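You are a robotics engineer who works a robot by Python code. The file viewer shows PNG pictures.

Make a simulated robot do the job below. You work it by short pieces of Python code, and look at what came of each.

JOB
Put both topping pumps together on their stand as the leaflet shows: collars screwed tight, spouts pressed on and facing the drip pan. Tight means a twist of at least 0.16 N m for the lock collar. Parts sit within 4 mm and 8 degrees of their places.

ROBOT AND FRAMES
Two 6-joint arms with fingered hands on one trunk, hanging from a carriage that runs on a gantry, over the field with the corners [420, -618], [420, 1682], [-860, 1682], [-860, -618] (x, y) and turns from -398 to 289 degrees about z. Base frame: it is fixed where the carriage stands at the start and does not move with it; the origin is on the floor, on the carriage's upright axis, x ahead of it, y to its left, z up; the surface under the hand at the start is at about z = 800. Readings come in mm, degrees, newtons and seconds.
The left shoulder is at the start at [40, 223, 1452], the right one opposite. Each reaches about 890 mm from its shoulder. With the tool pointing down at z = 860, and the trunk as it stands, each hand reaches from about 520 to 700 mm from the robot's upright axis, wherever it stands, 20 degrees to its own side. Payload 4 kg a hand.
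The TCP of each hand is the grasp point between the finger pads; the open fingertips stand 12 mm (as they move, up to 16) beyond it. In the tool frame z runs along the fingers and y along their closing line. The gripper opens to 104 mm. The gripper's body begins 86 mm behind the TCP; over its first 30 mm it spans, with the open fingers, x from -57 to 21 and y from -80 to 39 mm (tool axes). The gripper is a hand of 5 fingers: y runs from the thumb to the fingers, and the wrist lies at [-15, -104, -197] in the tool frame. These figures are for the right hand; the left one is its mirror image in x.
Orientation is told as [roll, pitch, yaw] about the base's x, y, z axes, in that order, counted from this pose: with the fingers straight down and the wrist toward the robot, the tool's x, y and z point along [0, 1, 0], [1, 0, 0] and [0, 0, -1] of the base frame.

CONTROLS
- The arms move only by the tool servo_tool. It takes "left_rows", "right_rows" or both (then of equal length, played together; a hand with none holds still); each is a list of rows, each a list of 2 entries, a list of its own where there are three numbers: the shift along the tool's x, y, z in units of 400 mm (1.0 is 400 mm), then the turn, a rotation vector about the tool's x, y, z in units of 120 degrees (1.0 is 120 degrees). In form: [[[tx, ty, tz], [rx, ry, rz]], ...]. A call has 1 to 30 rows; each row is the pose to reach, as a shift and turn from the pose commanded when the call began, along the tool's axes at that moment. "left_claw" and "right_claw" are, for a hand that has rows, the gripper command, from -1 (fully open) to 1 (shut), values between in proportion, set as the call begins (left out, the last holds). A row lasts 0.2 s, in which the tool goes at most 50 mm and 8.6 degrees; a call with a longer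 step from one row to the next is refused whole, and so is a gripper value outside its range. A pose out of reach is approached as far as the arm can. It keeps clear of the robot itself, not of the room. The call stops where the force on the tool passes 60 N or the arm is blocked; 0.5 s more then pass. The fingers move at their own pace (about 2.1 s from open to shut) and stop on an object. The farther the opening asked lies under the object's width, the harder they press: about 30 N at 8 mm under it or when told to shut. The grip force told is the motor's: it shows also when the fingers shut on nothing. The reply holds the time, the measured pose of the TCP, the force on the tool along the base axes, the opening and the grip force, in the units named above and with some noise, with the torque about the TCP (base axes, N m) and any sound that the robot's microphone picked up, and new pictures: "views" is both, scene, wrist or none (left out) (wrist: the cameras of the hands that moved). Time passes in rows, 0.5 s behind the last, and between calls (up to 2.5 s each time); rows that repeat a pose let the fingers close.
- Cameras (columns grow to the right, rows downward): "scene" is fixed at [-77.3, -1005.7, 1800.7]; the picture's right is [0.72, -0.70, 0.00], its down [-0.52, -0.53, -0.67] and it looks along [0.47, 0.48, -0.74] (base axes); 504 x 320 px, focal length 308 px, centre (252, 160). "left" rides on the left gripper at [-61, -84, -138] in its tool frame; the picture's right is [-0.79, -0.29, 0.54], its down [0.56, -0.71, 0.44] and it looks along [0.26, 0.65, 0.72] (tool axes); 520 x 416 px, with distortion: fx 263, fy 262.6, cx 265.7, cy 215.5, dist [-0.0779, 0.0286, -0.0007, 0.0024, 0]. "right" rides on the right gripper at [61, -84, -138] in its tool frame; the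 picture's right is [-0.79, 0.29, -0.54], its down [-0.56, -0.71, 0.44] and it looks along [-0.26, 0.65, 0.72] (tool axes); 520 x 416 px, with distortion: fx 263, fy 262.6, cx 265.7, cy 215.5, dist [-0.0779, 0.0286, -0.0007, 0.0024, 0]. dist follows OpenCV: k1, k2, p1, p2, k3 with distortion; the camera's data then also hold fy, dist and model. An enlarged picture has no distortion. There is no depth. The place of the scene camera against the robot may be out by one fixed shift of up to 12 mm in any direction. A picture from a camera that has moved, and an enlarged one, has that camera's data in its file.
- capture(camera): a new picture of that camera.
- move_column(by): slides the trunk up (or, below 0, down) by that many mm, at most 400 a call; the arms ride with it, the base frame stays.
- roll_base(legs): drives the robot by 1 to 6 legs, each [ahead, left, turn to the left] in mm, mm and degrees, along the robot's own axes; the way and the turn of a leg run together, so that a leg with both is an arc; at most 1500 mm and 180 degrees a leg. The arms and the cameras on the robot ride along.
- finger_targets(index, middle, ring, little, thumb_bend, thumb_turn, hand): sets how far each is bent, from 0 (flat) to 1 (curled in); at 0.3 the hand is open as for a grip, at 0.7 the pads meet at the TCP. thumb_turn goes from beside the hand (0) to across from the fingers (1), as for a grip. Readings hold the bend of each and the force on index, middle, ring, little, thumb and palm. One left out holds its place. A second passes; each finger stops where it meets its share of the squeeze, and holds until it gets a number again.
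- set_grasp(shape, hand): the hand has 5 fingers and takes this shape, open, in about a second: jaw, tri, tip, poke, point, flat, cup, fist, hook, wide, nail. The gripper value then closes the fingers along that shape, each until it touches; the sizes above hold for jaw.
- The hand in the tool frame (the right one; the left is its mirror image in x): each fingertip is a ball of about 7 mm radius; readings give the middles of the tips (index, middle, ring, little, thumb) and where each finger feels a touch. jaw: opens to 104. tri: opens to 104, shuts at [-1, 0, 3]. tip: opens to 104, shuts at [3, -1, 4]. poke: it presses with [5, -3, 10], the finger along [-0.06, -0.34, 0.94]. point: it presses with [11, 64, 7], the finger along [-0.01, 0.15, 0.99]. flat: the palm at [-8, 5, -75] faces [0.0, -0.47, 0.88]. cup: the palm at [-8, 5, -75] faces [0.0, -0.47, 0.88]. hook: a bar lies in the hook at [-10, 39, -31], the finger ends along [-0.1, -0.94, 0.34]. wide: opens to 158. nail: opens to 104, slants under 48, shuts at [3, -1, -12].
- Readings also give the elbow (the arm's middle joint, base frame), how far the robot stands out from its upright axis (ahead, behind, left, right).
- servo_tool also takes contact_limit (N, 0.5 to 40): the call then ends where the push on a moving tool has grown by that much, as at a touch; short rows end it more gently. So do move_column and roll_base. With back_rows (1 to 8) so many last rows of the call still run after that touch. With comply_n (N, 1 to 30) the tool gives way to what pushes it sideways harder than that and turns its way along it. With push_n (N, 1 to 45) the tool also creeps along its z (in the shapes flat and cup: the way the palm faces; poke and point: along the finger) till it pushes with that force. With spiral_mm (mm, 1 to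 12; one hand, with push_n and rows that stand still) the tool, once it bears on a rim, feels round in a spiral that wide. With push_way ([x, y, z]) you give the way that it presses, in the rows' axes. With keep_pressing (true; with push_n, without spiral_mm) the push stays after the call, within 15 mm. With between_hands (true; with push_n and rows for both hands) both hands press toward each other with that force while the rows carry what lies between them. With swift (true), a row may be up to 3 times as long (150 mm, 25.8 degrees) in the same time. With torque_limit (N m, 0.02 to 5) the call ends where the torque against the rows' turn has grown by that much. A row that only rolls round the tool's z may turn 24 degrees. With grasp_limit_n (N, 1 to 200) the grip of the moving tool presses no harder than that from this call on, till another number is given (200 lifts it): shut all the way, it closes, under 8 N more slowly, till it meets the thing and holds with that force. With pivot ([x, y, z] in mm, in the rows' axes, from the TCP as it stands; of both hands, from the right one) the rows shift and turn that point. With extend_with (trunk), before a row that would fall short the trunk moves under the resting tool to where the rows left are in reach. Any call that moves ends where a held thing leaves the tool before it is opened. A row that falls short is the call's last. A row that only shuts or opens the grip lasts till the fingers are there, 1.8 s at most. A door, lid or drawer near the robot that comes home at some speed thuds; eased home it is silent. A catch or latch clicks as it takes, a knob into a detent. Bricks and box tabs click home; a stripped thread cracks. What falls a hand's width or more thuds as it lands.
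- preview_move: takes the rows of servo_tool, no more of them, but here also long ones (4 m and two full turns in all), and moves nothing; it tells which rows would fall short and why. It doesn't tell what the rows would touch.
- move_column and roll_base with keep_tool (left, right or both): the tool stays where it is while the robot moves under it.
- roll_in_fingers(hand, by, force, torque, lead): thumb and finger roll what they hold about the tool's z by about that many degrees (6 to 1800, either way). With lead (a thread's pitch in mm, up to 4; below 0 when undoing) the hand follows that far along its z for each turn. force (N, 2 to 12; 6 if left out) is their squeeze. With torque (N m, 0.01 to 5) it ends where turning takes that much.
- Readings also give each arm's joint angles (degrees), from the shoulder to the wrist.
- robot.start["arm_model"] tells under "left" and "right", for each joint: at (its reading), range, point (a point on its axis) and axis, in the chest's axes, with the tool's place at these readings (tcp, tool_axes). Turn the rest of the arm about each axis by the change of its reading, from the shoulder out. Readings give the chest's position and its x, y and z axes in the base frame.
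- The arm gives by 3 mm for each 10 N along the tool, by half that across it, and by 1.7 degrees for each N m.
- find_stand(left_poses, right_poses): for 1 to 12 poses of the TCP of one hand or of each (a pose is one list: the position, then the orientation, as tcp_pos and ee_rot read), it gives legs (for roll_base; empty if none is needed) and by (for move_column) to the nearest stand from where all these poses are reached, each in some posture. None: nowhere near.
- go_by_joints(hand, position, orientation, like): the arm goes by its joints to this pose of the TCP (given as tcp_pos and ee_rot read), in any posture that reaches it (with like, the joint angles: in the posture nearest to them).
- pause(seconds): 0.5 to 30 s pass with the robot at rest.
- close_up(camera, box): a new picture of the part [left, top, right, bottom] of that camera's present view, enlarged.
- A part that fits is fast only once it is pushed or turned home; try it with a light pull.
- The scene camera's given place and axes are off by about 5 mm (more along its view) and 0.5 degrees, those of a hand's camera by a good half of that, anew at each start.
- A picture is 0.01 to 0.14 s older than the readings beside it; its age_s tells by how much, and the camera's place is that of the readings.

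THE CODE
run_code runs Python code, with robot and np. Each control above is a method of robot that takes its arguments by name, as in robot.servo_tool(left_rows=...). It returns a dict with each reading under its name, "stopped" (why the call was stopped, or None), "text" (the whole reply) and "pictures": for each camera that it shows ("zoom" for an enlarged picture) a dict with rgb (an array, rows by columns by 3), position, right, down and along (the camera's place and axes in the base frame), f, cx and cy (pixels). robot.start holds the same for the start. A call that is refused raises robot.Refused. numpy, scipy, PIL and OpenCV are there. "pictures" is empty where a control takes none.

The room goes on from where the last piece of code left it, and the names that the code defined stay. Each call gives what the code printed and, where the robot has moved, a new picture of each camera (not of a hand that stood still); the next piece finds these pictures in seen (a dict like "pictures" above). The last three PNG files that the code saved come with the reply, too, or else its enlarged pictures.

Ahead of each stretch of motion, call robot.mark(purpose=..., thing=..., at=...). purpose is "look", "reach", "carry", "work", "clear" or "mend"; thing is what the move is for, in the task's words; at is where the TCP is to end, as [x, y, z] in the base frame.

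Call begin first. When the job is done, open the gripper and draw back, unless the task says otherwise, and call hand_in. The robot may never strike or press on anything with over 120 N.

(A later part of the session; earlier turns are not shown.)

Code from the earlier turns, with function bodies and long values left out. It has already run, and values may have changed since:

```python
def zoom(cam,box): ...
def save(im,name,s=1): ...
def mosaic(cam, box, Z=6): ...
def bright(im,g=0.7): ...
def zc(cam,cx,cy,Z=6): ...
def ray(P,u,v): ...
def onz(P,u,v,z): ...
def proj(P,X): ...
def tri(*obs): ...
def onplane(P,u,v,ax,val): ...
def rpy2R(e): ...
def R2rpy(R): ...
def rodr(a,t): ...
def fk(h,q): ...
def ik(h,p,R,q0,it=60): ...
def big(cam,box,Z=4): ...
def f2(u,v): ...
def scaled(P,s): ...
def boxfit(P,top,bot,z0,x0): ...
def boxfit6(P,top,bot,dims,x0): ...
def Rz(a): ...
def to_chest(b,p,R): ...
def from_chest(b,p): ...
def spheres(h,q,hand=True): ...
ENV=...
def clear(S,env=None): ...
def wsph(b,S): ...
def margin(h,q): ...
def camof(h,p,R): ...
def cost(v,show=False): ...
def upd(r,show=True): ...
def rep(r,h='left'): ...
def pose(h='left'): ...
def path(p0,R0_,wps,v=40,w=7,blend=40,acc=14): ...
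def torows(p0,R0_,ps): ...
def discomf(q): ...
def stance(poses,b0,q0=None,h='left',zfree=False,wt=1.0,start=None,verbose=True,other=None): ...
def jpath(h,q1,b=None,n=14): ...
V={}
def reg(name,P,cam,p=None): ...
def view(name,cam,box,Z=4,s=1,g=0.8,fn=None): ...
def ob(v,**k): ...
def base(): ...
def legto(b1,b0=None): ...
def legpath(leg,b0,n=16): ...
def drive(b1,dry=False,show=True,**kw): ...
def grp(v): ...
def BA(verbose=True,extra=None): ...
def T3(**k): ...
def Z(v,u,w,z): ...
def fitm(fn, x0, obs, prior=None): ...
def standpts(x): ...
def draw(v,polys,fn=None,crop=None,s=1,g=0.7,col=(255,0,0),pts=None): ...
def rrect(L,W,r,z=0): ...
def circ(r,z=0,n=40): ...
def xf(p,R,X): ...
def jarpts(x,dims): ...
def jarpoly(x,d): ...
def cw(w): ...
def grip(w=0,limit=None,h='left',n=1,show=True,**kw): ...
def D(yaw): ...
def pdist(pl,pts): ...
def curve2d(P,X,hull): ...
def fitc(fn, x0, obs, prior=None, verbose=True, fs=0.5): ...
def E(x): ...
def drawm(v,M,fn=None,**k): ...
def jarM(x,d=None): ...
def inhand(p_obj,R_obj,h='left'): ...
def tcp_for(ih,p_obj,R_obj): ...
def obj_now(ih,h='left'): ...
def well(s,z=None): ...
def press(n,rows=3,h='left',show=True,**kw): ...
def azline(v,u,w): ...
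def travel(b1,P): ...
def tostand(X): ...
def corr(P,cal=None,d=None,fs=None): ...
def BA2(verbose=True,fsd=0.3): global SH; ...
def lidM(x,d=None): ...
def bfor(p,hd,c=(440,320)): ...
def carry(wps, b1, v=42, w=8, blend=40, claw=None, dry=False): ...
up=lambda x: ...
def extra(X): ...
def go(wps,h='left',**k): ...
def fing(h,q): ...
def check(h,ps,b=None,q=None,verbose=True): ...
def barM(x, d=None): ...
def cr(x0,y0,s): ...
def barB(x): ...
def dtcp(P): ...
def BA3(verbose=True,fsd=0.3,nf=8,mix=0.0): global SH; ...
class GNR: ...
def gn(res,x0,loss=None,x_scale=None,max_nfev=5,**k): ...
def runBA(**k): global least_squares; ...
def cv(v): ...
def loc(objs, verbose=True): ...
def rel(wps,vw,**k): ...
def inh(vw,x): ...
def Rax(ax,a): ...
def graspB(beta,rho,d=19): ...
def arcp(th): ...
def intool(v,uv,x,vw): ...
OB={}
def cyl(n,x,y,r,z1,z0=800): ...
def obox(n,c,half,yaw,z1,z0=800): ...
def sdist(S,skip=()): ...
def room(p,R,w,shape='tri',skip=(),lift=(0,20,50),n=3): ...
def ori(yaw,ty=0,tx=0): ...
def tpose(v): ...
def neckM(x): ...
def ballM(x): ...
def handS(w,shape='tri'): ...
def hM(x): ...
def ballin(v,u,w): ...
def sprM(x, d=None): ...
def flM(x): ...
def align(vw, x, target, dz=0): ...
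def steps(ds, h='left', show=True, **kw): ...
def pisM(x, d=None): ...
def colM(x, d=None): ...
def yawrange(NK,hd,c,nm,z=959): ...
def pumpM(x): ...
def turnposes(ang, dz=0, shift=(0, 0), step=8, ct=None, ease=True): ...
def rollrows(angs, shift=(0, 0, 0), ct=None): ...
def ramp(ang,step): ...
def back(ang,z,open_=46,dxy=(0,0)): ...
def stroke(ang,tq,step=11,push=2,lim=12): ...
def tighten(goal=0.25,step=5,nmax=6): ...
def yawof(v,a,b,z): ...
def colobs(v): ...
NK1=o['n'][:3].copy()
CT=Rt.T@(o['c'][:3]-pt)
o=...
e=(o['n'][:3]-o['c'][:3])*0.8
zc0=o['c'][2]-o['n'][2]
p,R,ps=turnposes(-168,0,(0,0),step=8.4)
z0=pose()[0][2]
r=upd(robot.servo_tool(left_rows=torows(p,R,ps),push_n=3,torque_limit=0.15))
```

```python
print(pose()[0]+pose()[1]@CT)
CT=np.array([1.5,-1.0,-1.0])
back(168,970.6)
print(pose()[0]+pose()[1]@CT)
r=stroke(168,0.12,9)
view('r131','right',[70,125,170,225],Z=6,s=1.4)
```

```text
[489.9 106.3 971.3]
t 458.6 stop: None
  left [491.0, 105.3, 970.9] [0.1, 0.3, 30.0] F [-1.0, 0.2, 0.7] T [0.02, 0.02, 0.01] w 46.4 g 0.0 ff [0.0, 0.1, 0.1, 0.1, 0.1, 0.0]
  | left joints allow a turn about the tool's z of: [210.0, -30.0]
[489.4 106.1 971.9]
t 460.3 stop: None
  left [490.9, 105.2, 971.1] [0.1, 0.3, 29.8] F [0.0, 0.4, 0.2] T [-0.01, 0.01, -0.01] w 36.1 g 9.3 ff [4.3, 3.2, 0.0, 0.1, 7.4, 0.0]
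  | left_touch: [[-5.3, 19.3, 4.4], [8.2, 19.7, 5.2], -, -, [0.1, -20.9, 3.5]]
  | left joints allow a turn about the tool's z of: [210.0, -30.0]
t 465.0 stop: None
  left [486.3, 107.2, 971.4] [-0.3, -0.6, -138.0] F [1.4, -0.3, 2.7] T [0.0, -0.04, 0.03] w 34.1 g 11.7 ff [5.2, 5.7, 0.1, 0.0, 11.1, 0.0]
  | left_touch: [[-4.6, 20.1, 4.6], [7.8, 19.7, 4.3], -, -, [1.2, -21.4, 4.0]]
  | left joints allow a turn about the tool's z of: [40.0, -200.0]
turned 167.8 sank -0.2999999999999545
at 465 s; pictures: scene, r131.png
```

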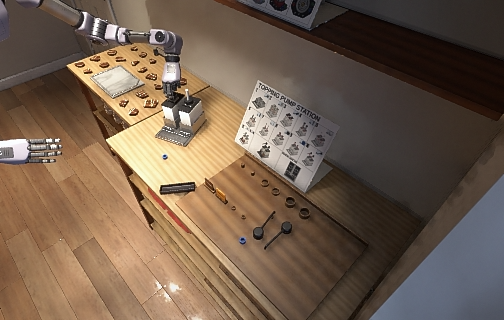

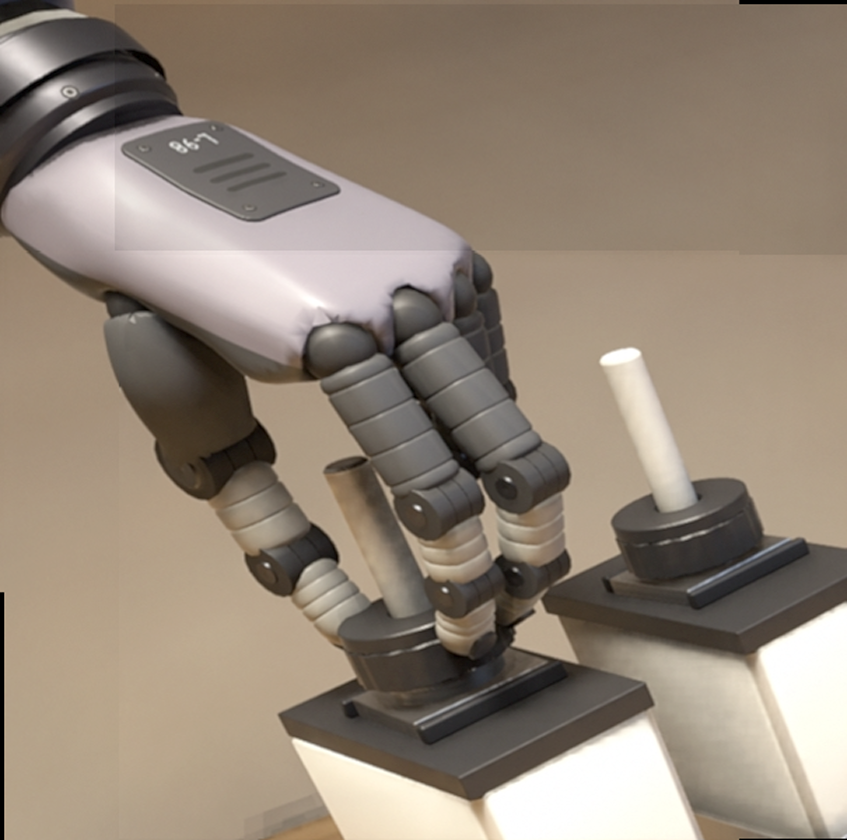

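```python
CT=np.array([1.2,-0.5,-1.0])
c=pose()[0]+pose()[1]@CT; print(c)
back(168,968.4,dxy=(0.8,-0.2))
print(pose()[0]+pose()[1]@CT)
r=stroke(168,0.12,9)
view('r132','right',[70,125,170,225],Z=6,s=1.4)
if not r['stopped']:
    c=pose()[0]+pose()[1]@CT; print(c)
    back(168,967.2,dxy=np.clip((np.array([489.2,106.4])-c[:2])*0.6,-1,1))
    r=stroke(168,0.12,9)
    view('r133','right',[70,125,170,225],Z=6,s=1.4)
```

```text
[487.5 106.6 972.4]
t 469.1 stop: None
  left [489.9, 104.7, 966.1] [0.1, 0.5, 29.7] F [0.5, 0.2, -0.1] T [0.03, 0.01, 0.03] w 46.5 g 0.0 ff [0.0, 0.0, 0.0, 0.0, 0.0, 0.0]
  | left joints allow a turn about the tool's z of: [210.0, -30.0]
[488.9 105.5 967.1]
t 470.8 stop: None
  left [489.7, 104.4, 966.1] [0.2, 0.5, 29.6] F [0.2, -0.4, -0.3] T [-0.01, 0.01, 0.04] w 34.3 g 11.9 ff [5.9, 4.6, 0.0, 0.0, 10.7, 0.0]
  | left_touch: [[-6.0, 19.1, 2.4], [8.4, 19.1, 2.6], -, -, [1.2, -20.7, 3.6]]
  | left joints allow a turn about the tool's z of: [210.0, -30.0]
t 475.4 stop: None
  left [487.9, 106.8, 964.9] [0.0, -0.5, -138.0] F [-1.0, 0.1, 0.6] T [0.0, -0.02, 0.03] w 35.2 g 12.5 ff [6.5, 5.1, 0.0, 0.1, 11.3, 0.0]
  | left_touch: [[-5.3, 19.0, 4.0], [9.3, 18.7, 2.7], -, -, [1.3, -21.5, 3.2]]
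  | left joints allow a turn about the tool's z of: [40.0, -200.0]
turned 167.6 sank 1.2000000000000455
[489.1 106.2 965.9]
t 479.5 stop: None
  left [489.4, 104.7, 966.1] [0.0, 0.4, 29.8] F [-0.4, -0.3, -0.2] T [0.03, 0.01, 0.02] w 46.1 g 0.0 ff [0.0, 0.1, 0.0, 0.0, 0.0, 0.0]
  | left joints allow a turn about the tool's z of: [210.0, -30.0]
t 481.0 stop: None
  left [489.4, 104.8, 966.1] [0.0, 0.4, 29.8] F [-0.2, 0.2, 0.7] T [-0.02, 0.01, 0.0] w 34.4 g 8.5 ff [5.6, 3.4, 0.1, 0.0, 8.3, 0.0]
  | left_touch: [[-7.1, 18.8, 4.1], [8.5, 19.0, 4.7], -, -, [-1.6, -22.0, 3.0]]
  | left joints allow a turn about the tool's z of: [210.0, -30.0]
t 485.6 stop: None
  left [488.0, 106.3, 964.3] [-0.1, -0.3, -137.9] F [1.7, -0.9, 0.2] T [-0.01, 0.0, 0.0] w 35.2 g 12.0 ff [6.9, 5.1, 0.0, 0.0, 11.4, 0.1]
  | left_touch: [[-6.8, 19.9, 4.0], [8.1, 19.1, 2.4], -, -, [-1.6, -21.5, 3.0]]
  | left joints allow a turn about the tool's z of: [40.0, -200.0]
turned 167.70000000000002 sank 1.8000000000000682
at 486 s; pictures: scene, left, r132.png, r133.png
```

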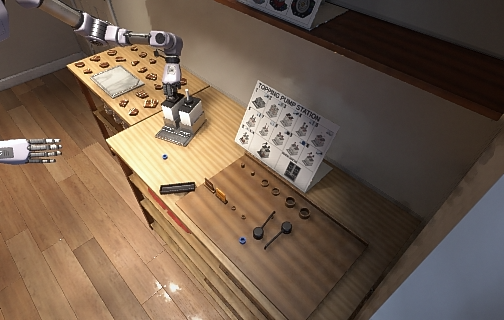

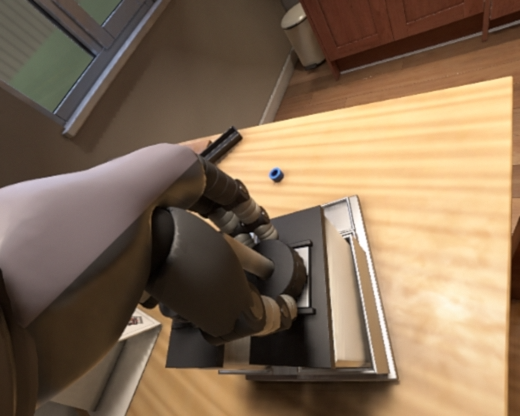

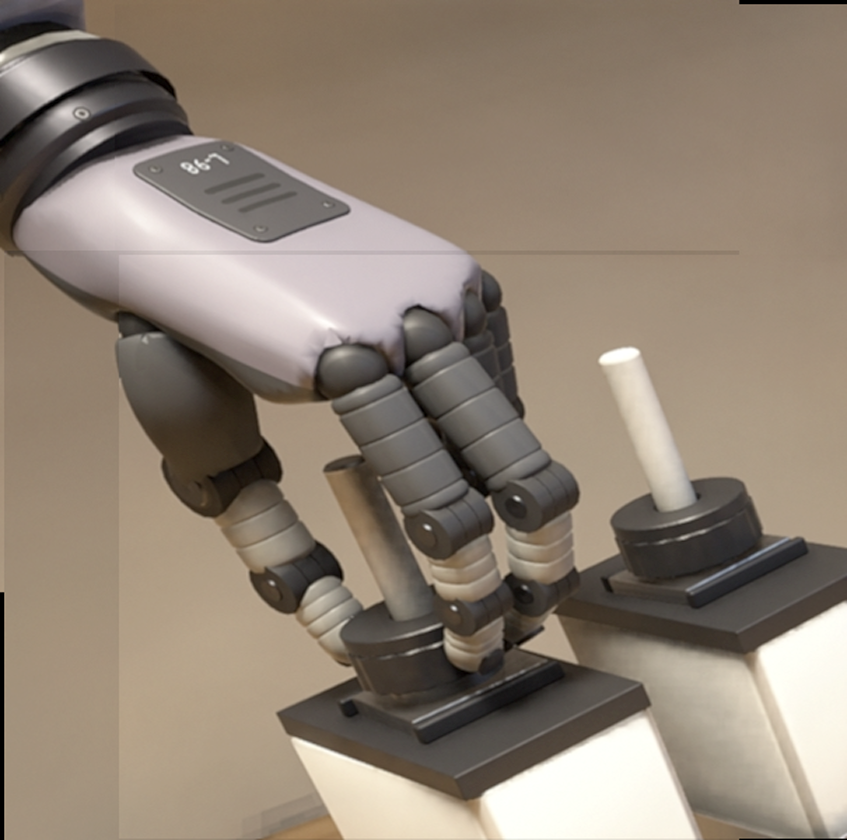

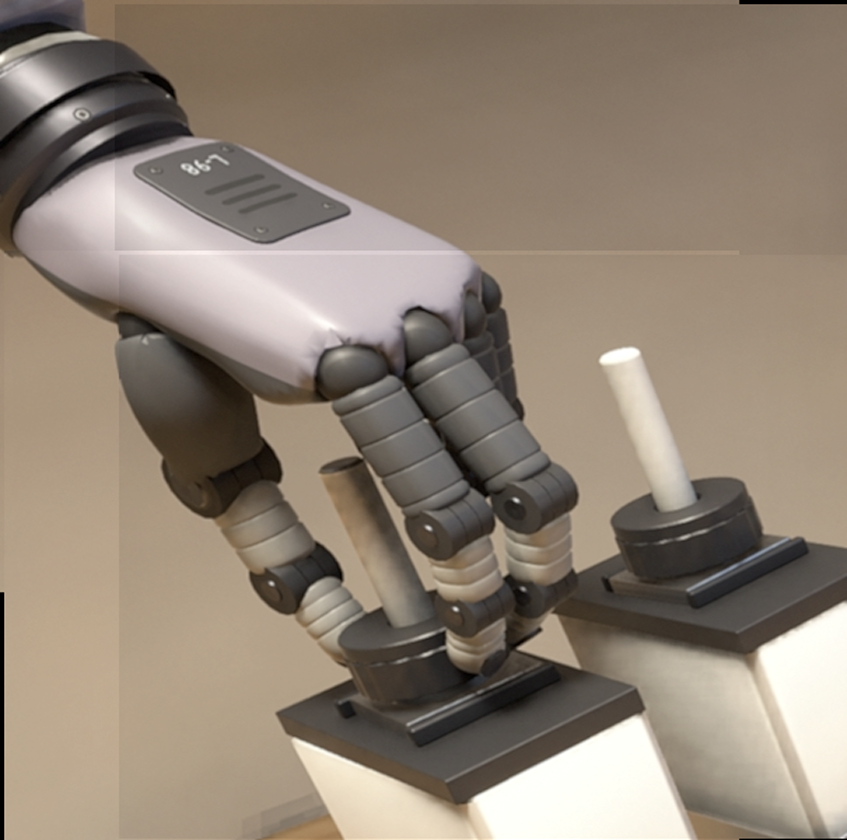

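```python
c=pose()[0]+pose()[1]@CT; print(c)
back(168,966.0,dxy=np.clip((np.array([489.2,106.4])-c[:2])*0.6,-1,1))
r=stroke(168,0.12,8)
view('r134','right',[70,125,170,225],Z=6,s=1.4)
```

```text
[489.2 105.7 965.3]
t 489.6 stop: None
  left [488.5, 105.0, 964.2] [0.0, 0.3, 29.7] F [0.5, 0.2, -0.4] T [0.0, -0.03, -0.01] w 45.4 g 0.0 ff [0.1, 0.0, 0.0, 0.1, 0.1, 0.0]
  | left joints allow a turn about the tool's z of: [210.0, -30.0]
t 491.3 stop: None
  left [488.1, 105.4, 963.9] [0.2, 0.2, 29.6] F [0.7, -0.8, -0.4] T [-0.02, 0.01, 0.0] w 36.5 g 10.6 ff [3.5, 4.5, 0.0, 0.0, 8.8, 0.0]
  | left_touch: [[-6.0, 19.7, 3.2], [9.1, 19.9, 4.2], -, -, [0.6, -20.8, 2.7]]
  | left joints allow a turn about the tool's z of: [210.0, -30.0]
t 496.3 stop: None
  left [488.3, 106.2, 963.3] [-0.4, -0.7, -138.0] F [0.6, -0.4, -0.3] T [0.01, -0.05, 0.04] w 35.4 g 12.2 ff [4.7, 6.2, 0.1, 0.0, 11.2, 0.1]
  | left_touch: [[-5.7, 19.1, 4.2], [9.3, 20.2, 4.0], -, -, [0.1, -21.3, 3.1]]
  | left joints allow a turn about the tool's z of: [40.0, -200.0]
turned 167.6 sank 0.6000000000000227
at 496 s; pictures: scene, r134.png
```

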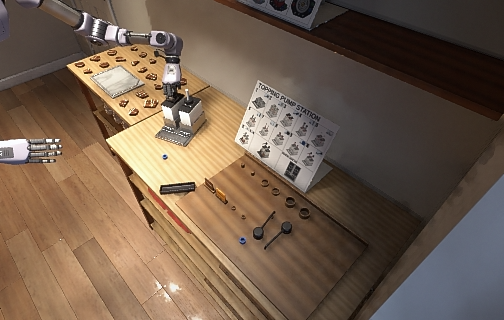

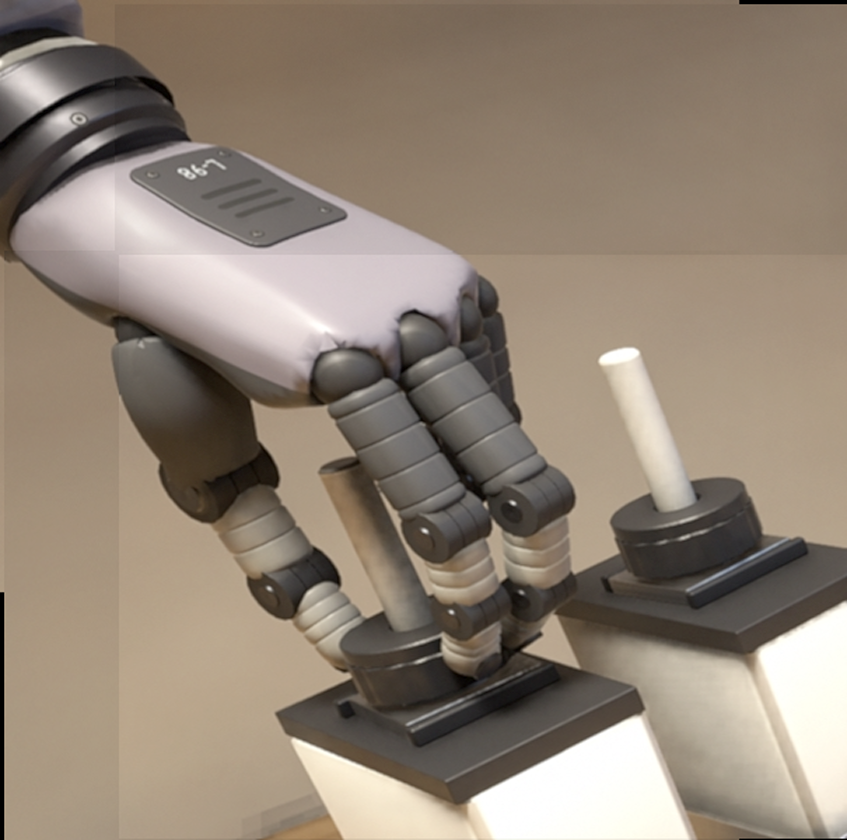

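```python
c=pose()[0]+pose()[1]@CT; print(c)
back(168,965.6,dxy=np.clip((np.array([489.2,106.4])-c[:2])*0.6,-1,1))
r=stroke(168,0.12,7)
view('r135','right',[70,125,170,225],Z=6,s=1.4)
view('l135','left',[225,220,375,360],Z=6,s=1.15)
```

```text
[489.5 105.6 964.3]
t 500.4 stop: None
  left [488.4, 105.7, 965.1] [-0.1, 0.4, 29.8] F [-0.9, 0.7, -0.2] T [-0.02, -0.06, -0.01] w 46.5 g 0.0 ff [0.1, 0.0, 0.1, 0.1, 0.1, 0.0]
  | left joints allow a turn about the tool's z of: [210.0, -30.0]
t 502.1 stop: None
  left [488.2, 105.5, 965.3] [0.2, 0.6, 29.9] F [0.2, 0.0, -0.4] T [-0.02, -0.02, -0.03] w 35.7 g 10.2 ff [4.0, 3.6, 0.1, 0.0, 8.3, 0.0]
  | left_touch: [[-6.8, 20.2, 4.9], [7.2, 18.9, 5.0], -, -, [-0.6, -20.9, 3.6]]
  | left joints allow a turn about the tool's z of: [210.0, -30.0]
t 504.8 stop: stopped in row 11 (left hand): the torque grew by the amount asked; the commanded pose is now the measured one
  left [488.2, 106.1, 965.0] [-0.1, 0.4, -28.9] F [-1.0, 0.5, 1.5] T [0.0, -0.01, 0.01] w 35.4 g 12.2 ff [5.5, 5.3, 0.1, 0.0, 10.9, 0.0]
  | left_touch: [[-6.5, 19.9, 4.9], [7.8, 18.7, 4.8], -, -, [-0.4, -20.7, 2.6]]
  | left joints allow a turn about the tool's z of: [150.0, -90.0]
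  | stopped in row 11 (left hand): the torque grew by the amount asked; the commanded pose is now the measured one
turned 58.8 sank 0.2999999999999545
at 505 s; pictures: scene, left, r135.png, l135.png
```

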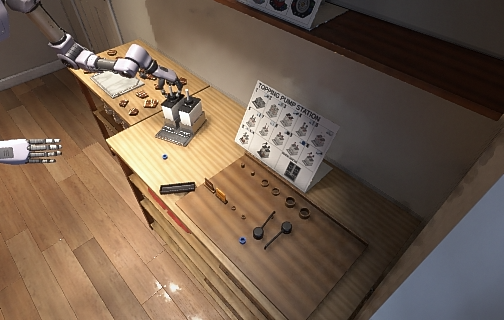

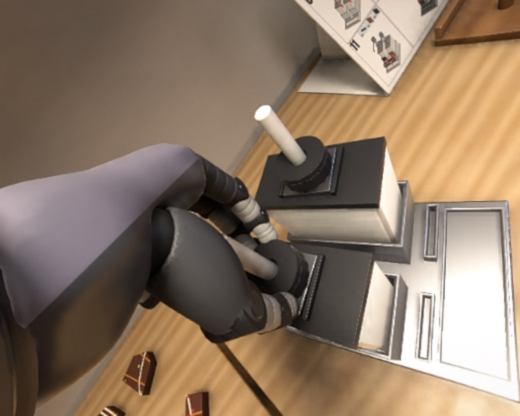

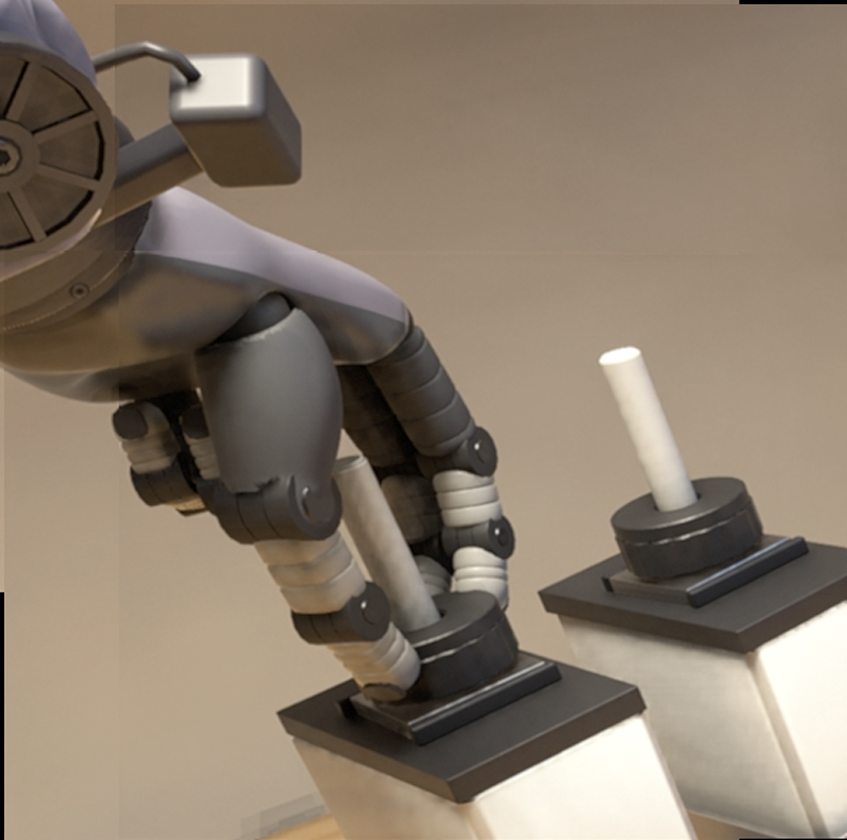

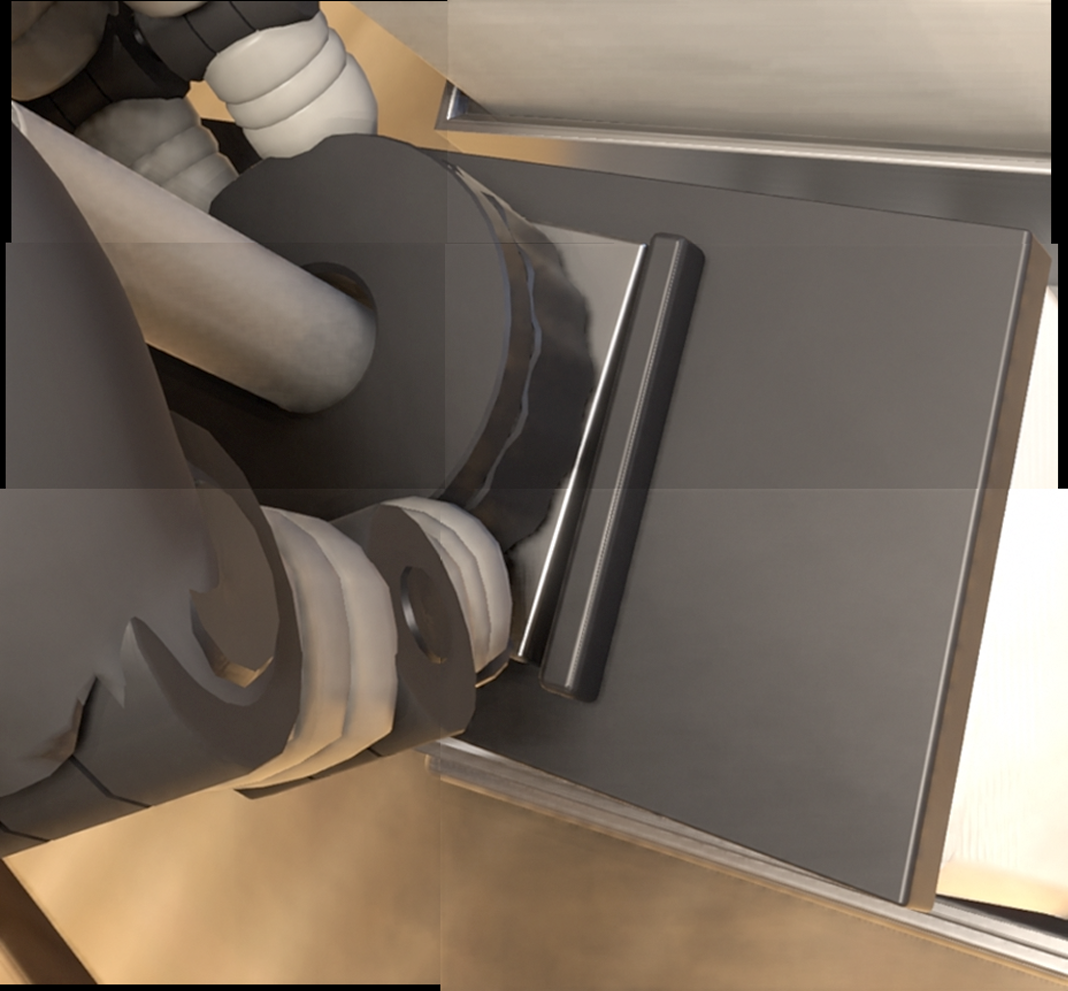

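```python
view('l135b','left',[385,180,520,416],Z=5,s=1.0)
print(yawof('l135',(646,246),(519,657),947.5), yawof('l135',(1031,233),(905,905),940))
r=tighten(0.25,5,4)
view('l136','left',[225,220,375,360],Z=6,s=1.15)
```

```text
(16.6, array([468. ,  99.9, 947.5]), 39.8) (19.5, array([436.2,  88.5, 940. ]), 57.3)
-33.7 T [-0.01, -0.04, 0.19] F [1.1, 1.8, 0.8] [5.6, 6.8, 0.1, 0.0, 10.4, 0.0] None []
-38.7 T [-0.01, -0.03, 0.22] F [-0.4, 1.4, 2.4] [5.4, 7.0, 0.1, 0.0, 11.8, 0.1] None []
-43.8 T [0.01, -0.05, 0.23] F [0.9, 1.7, 1.6] [5.3, 8.2, 0.0, 0.1, 11.9, 0.0] None []
-48.4 T [0.03, -0.02, 0.28] F [1.5, 2.7, 2.9] [5.1, 8.3, 0.0, 0.0, 11.6, 0.1] None []
at 508 s; pictures: scene, left, l135b.png, l136.png
```

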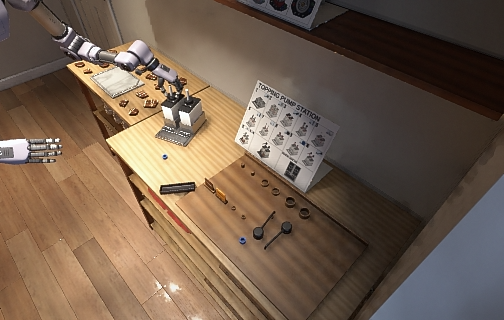

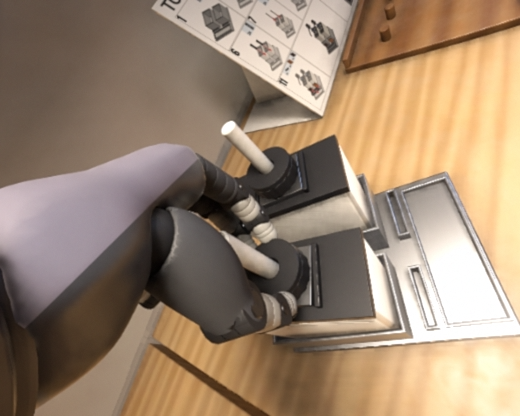

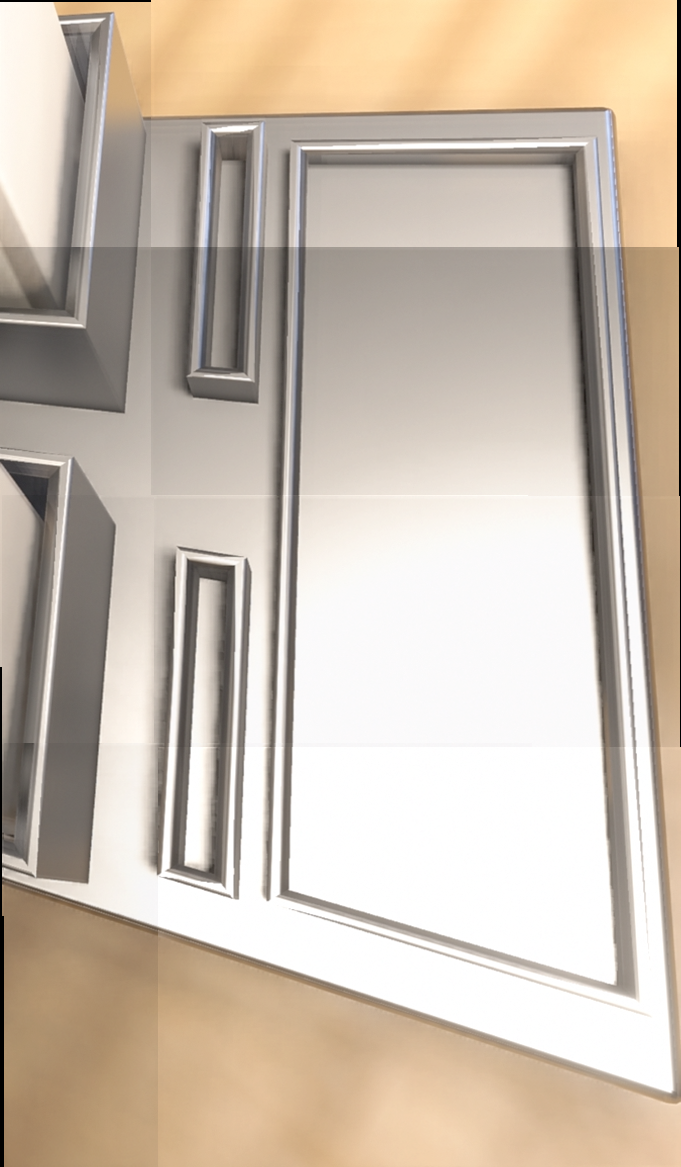

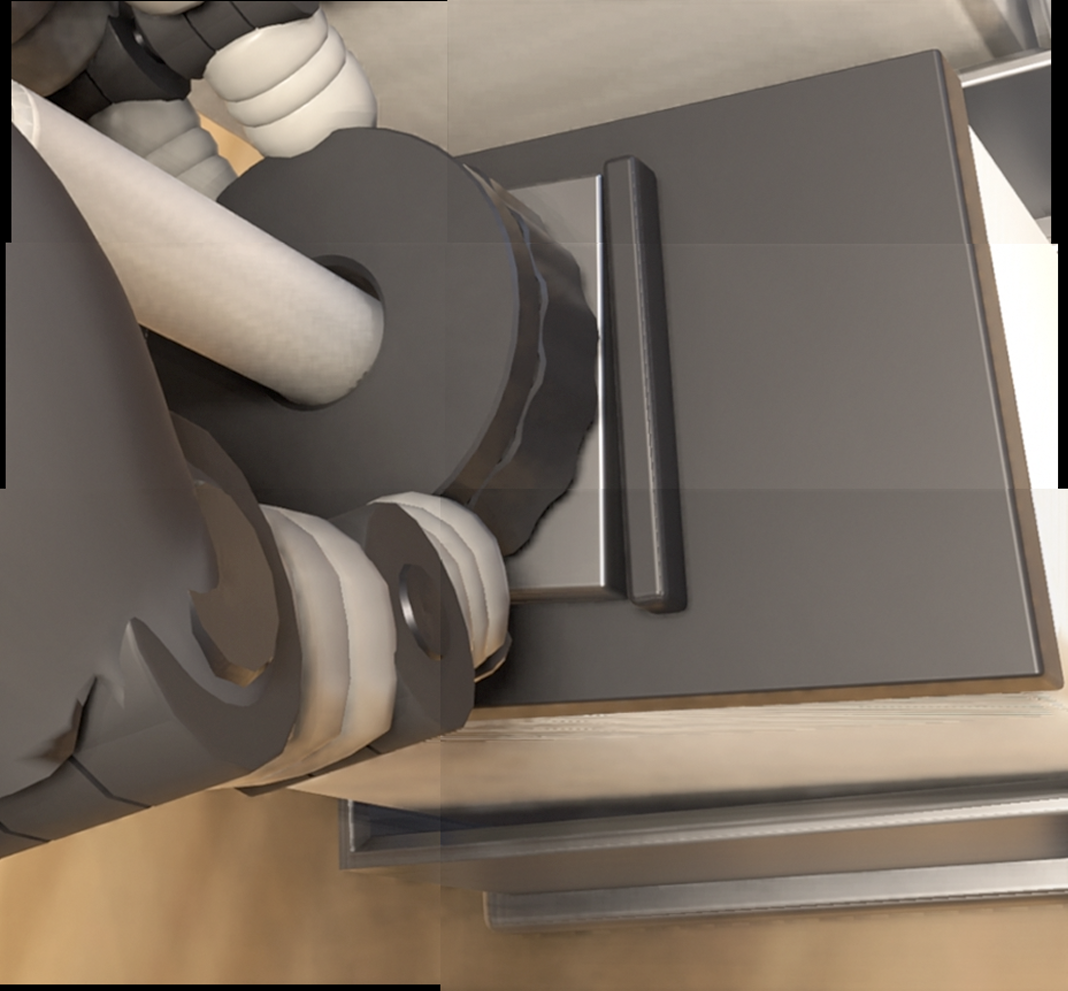

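```python
view('l136b','left',[365,160,520,360],Z=5,s=1.0)
print(yawof('l136',(600,177),(604,586),947.5), yawof('l136',(936,51),(1040,673),940))
r=upd(robot.servo_tool(left_rows=rollrows([-3,-6,-8.5,-10]),torque_limit=0.33))
view('l137','left',[225,220,375,360],Z=6,s=1.15)
```

```text
(16.5, array([468. ,  99.9, 947.5]), 39.7) (19.4, array([436.3,  88.2, 940. ]), 57.3)
t 508.7 stop: None
  left [488.5, 104.6, 966.3] [-0.3, 0.0, -39.3] F [-1.3, 0.1, 2.6] T [-0.01, -0.01, 0.02] w 34.2 g 12.4 ff [5.2, 6.0, 0.1, 0.0, 11.0, 0.0]
  | left_touch: [[-6.8, 20.6, 4.6], [8.6, 18.8, 5.5], -, -, [3.1, -20.0, 3.5]]
  | left joints allow a turn about the tool's z of: [140.0, -100.0]
at 509 s; pictures: scene, left, l136b.png, l137.png
```

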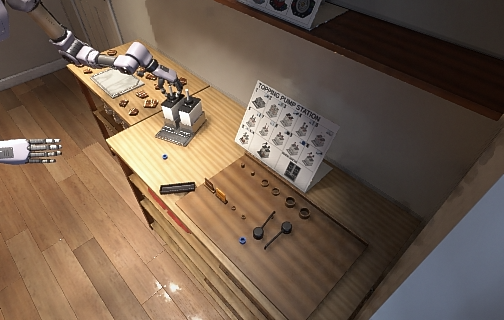

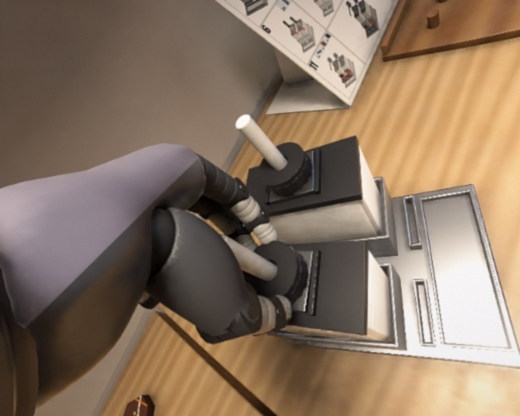

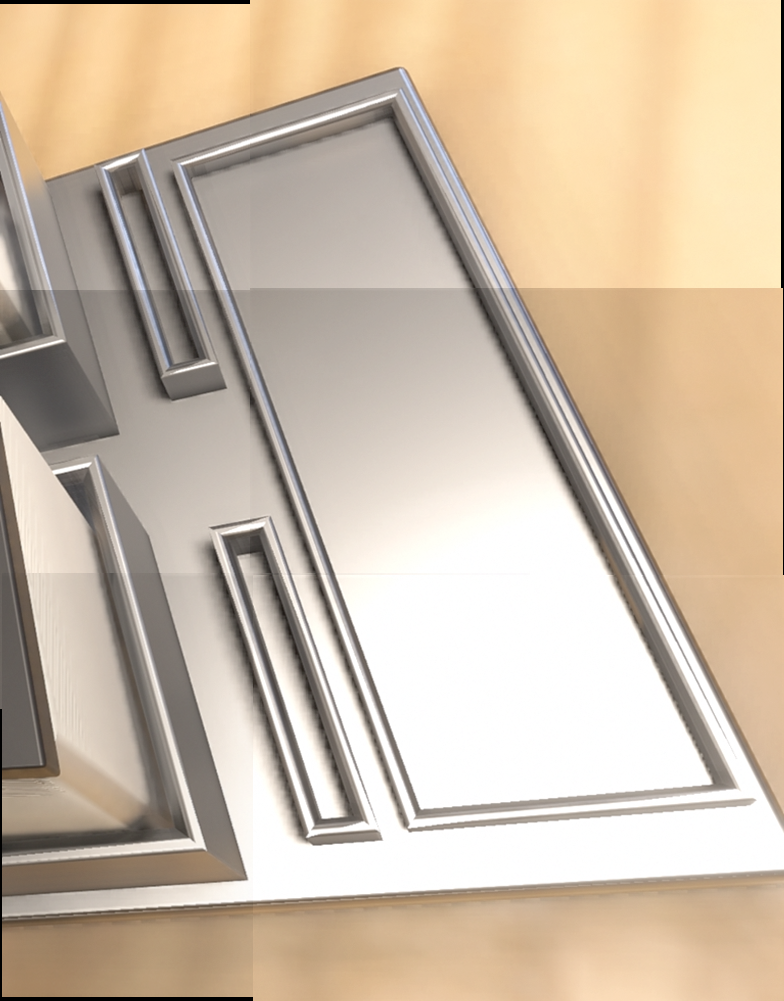

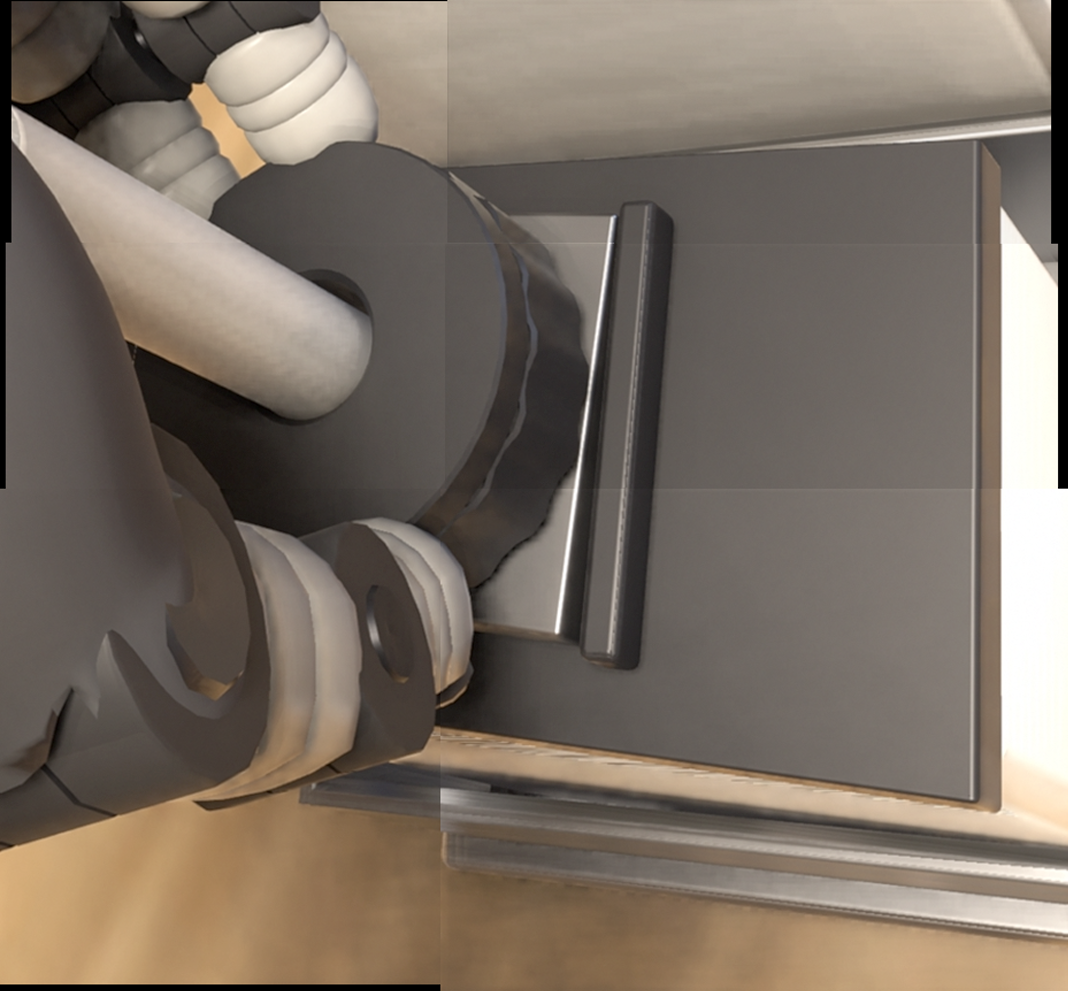

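```python
print(yawof('l137',(615,217),(558,632),947.5), yawof('l137',(978,143),(977,800),940))
r=upd(robot.servo_tool(left_rows=rollrows([-2,-4,-5.5,-6.5]),torque_limit=0.1))
view('l138','left',[225,220,375,360],Z=6,s=1.15)
```

```text
(16.8, array([468.8,  99.9, 947.5]), 39.8) (19.5, array([436.8,  88.5, 940. ]), 57.3)
t 509.9 stop: None
  left [488.4, 106.1, 967.2] [-0.3, 0.3, -32.7] F [0.3, 0.2, 0.0] T [-0.05, -0.02, -0.06] w 34.9 g 12.0 ff [6.3, 4.7, 0.0, 0.1, 10.1, 0.1]
  | left_touch: [[-7.1, 19.7, 4.6], [7.9, 18.6, 5.1], -, -, [1.5, -19.8, 3.4]]
  | left joints allow a turn about the tool's z of: [140.0, -100.0]
at 510 s; pictures: scene, left, l138.png
```

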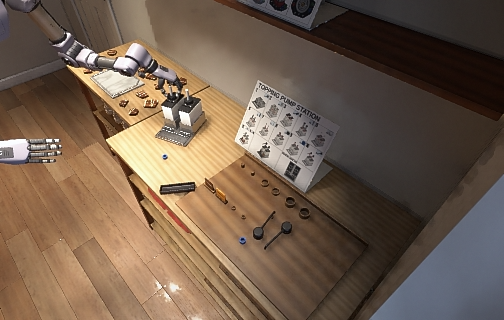

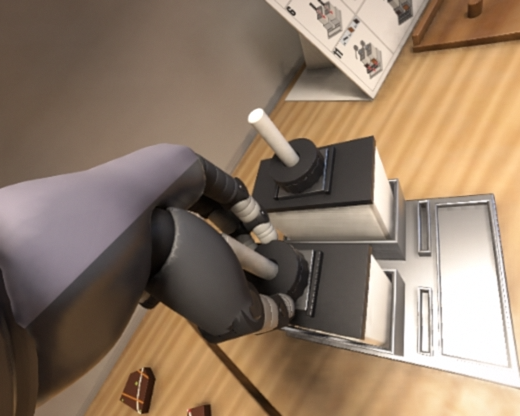

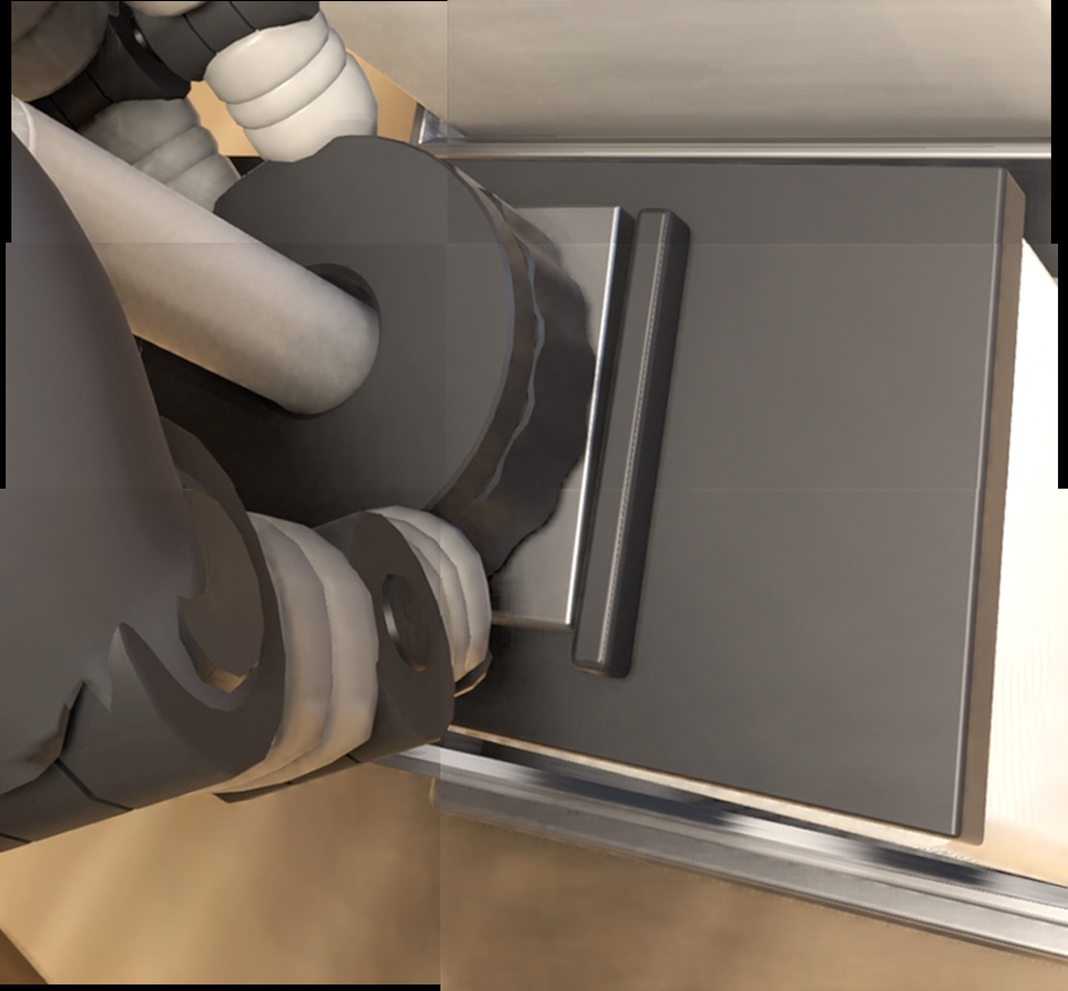

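```python
print(yawof('l138',(617,208),(569,622),947.5), yawof('l138',(1005,170),(958,835),940))
print(list(V.keys()))
print(list(OB.keys())); print(list(ENV.keys()))
import os; print([f for f in os.listdir('.') if f.endswith('.png')][:400])
```

```text
(24.5, array([469.3,  98. , 947.5]), 39.8) (22.1, array([437.1,  86.4, 940. ]), 57.5)
['Rr', 'D2', 'C2', 'S1', 'S0', 's1', 'r1', 'l1', 'B2', 's2', 'r2', 'l2', 'l3', 'r3', 's3', 'l4', 'r4', 'l5', 'r5', 'l6', 'l7', 'r7', 's7', 'l7b', 'A', 'l8', 'r8', 'l9', 'r9', 'l10', 'r10', 'l11', 'r11', 's11', 'l12', 'r12', 'l12b', 'l13', 'l14', 'r14', 's14', 'r15', 'l16', 'r16', 'l16b', 'r16b', 'l17', 'l18', 'r18', 's18', 'r19', 's19', 'l20', 'r20', 'l21', 'r21', 's21', 'l22', 'r22', 'l23', 'r23', 'l24', 'l25', 'r25', 'l26', 'r26', 'l27', 'r27', 's27', 'l28', 'r28', 'l29', 'r29', 's29', 'l30', 'r30', 'l31', 'r31', 'l32', 'l33', 'r33', 'l34', 'l35', 'l36', 'r36', 'l36b', 'r36b', 'l37', 'r37', 'l38', 'l39', 'l39b', 'l40', 'r40', 'l41', 'l42', 'l43', 'r43', 'l44', 'r45', 's45', 'l45', 'l46', 's46', 's47', 'l47', 'l48', 'l49', 'l50', 'l51', 'l52', 'l53', 'l54', 'l55', 'l56', 'r56', 'l56b', 'l56c', 'r56c', 'l57', 'r57', 'l58', 'l59', 'r59', 'l59b', 'r59b', 'l60', 'l61', 'l62', 'r62', 'l63', 'r63', 'l64', 'r64', 'l65', 'l66', 'r66', 'l66b', 'l66c', 'l67', 'l68', 'r68', 'l68b', 'l69', 'r69', 'l70', 'r70', 'l71', 'l72', 'r72', 'l73', 'l74', 'l75', 'r75', 'l76', 'r76', 'r77', 'r77b', 'l78', 'r78', 'l79', 'l80', 'r80', 'l80b', 'r80b', 'l81', 'r81', 'r82', 'r82b', 'l82', 'l83', 'r83', 'l84', 'l85', 'l86', 'r86', 'l87', 'r87', 'l88', 'r88', 'l89', 'r89', 'l90', 'r90', 'l91', 'r91', 'r92', 'r93_0', 'r93_1', 'r94_0', 'r94_1', 'l95', 'r95', 'l96', 'l97', 'r98', 'r98b', 'l99', 'r99', 'l99b', 'r99b', 'l100', 'l101', 'r101', 'l102', 'r102', 'l103', 'r103',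 'r104', 'l130', 'r130', 'r131', 'r132', 'r133', 'r134', 'r135', 'l135', 'l135b', 'l136', 'l136b', 'l137', 'l138']
['leaflet', 'ring1', 'ring2', 'h1', 'h2', 'peg1', 'peg2', 'bh1', 'bh2', 'rail', 'choc', 'car', 'chH', 'caH', 'seat1', 'seat2', 'sp1', 'sp2', 'rodL', 'rodR']
['back', 'side', 'shelf', 'table', 'table2', 'leaf1', 'leaf2', 'leaf3', 'leaf4', 'sill', 'bracket', 'jars', 'bracket2', 'neck2', 'neck1', 'leaf0', 'leaf05', 'rodL', 'rodR']
['l1.png', 'r95.png', 'l12b.png', 's3.png', 'l54.png', 's18.png', 'l68.png', 'l36b.png', 'l90.png', 'l21.png', 'r3.png', 'l34.png', 'l45.png', 'l62.png', 's45.png', 'l59b.png', 'r28.png', 'l41.png', 'l33.png', 'l40.png', 'l97.png', 'r59.png', 'l76.png', 'l61.png', 'r1.png', 'r18.png', 'l100.png', 'r8.png', 'l55.png', 'l88.png', 'r36.png', 'l48.png', 'l10.png', 'l26.png', 'r15.png', 'r59b.png', 'r93_1.png', 's7.png', 'l80.png', 'r132.png', 'l30.png', 'r16.png', 'l83.png', 'l32.png', 'l2.png', 'l66.png', 'l16.png', 'l28.png', 'l7b.png', 'l82.png', 'r20.png', 'l75.png', 'r56c.png', 'l6.png', 'l16b.png', 'l67.png', 'r63.png', 'l99b.png', 'l102.png', 'r90.png', 'a.png', 'l3.png', 'r91.png', 'l85.png', 'r29.png', 's46.png', 'l27.png', 'l74.png', 'l73.png', 'l71.png', 'l9.png', 'r101.png', 'r86.png', 'r33.png', 'r72.png', 's27.png', 'l135b.png', 'l78.png', 'r36b.png', 'r25.png', 'c.png', 'l86.png', 'l101.png', 'l135.png', 'r92.png', 'r82.png', 'r37.png', 'r14.png', 'l136b.png', 'l35.png', 'r31.png', 'r103.png', 'l20.png', 'l80b.png', 'l68b.png', 'r98b.png', 'r130.png', 's47.png', 'l56.png', 'l65.png', 'r78.png', 'l69.png', 'r93_0.png', 'l137.png', 's11.png', 'r88.png', 'l36.png', 'l24.png', 's2.png', 'l44.png', 'r80b.png', 'l66b.png', 'r87.png', 'r94_1.png', 'l29.png', 'r68.png', 'l79.png', 's1.png', 'l14.png', 'l22.png', 'l17.png', 'r134.png',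 'r56.png', 'r69.png', 'r7.png', 'r16b.png', 'r5.png', 'r99.png', 'r89.png', 'r133.png', 's29.png', 'r102.png', 'r77b.png', 'r19.png', 'r23.png', 'r40.png', 'l138.png', 'l66c.png', 'r26.png', 'r66.png', 'l39b.png', 'r94_0.png', 'l23.png', 'l96.png', 'l70.png', 'l13.png', 'l38.png', 'r82b.png', 'l42.png', 'r64.png', 'l136.png', 'l58.png', 'r135.png', 'r57.png', 'l4.png', 'r21.png', 'l47.png', 'l103.png', 'l52.png', 'r43.png', 'l72.png', 'r98.png', 'r4.png', 'r9.png', 'r12.png', 'l49.png', 'r70.png', 'l37.png', 'l18.png', 'l11.png', 's14.png', 'r81.png', 'r104.png', 'r131.png', 'r27.png', 'r45.png', 'l56b.png', 'l31.png', 'r83.png', 'r76.png', 'l51.png', 'l56c.png', 'r2.png', 'l5.png', 'l84.png', 'l60.png', 'l87.png', 'l12.png', 'l64.png', 'r22.png', 'l50.png', 'r77.png', 'r10.png', 'r62.png', 'r99b.png', 'r11.png', 'l91.png', 'r30.png', 's21.png', 'l95.png', 's19.png', 'l39.png', 'l57.png', 'r80.png', 'l8.png', 'l46.png', 'l59.png', 'l7.png', 'l99.png', 'l63.png', 'l130.png', 'l25.png', 'l53.png', 'b.png', 'l81.png', 'l43.png', 'l89.png', 'r75.png']
at 510 s; pictures: none, as the robot has not moved
```

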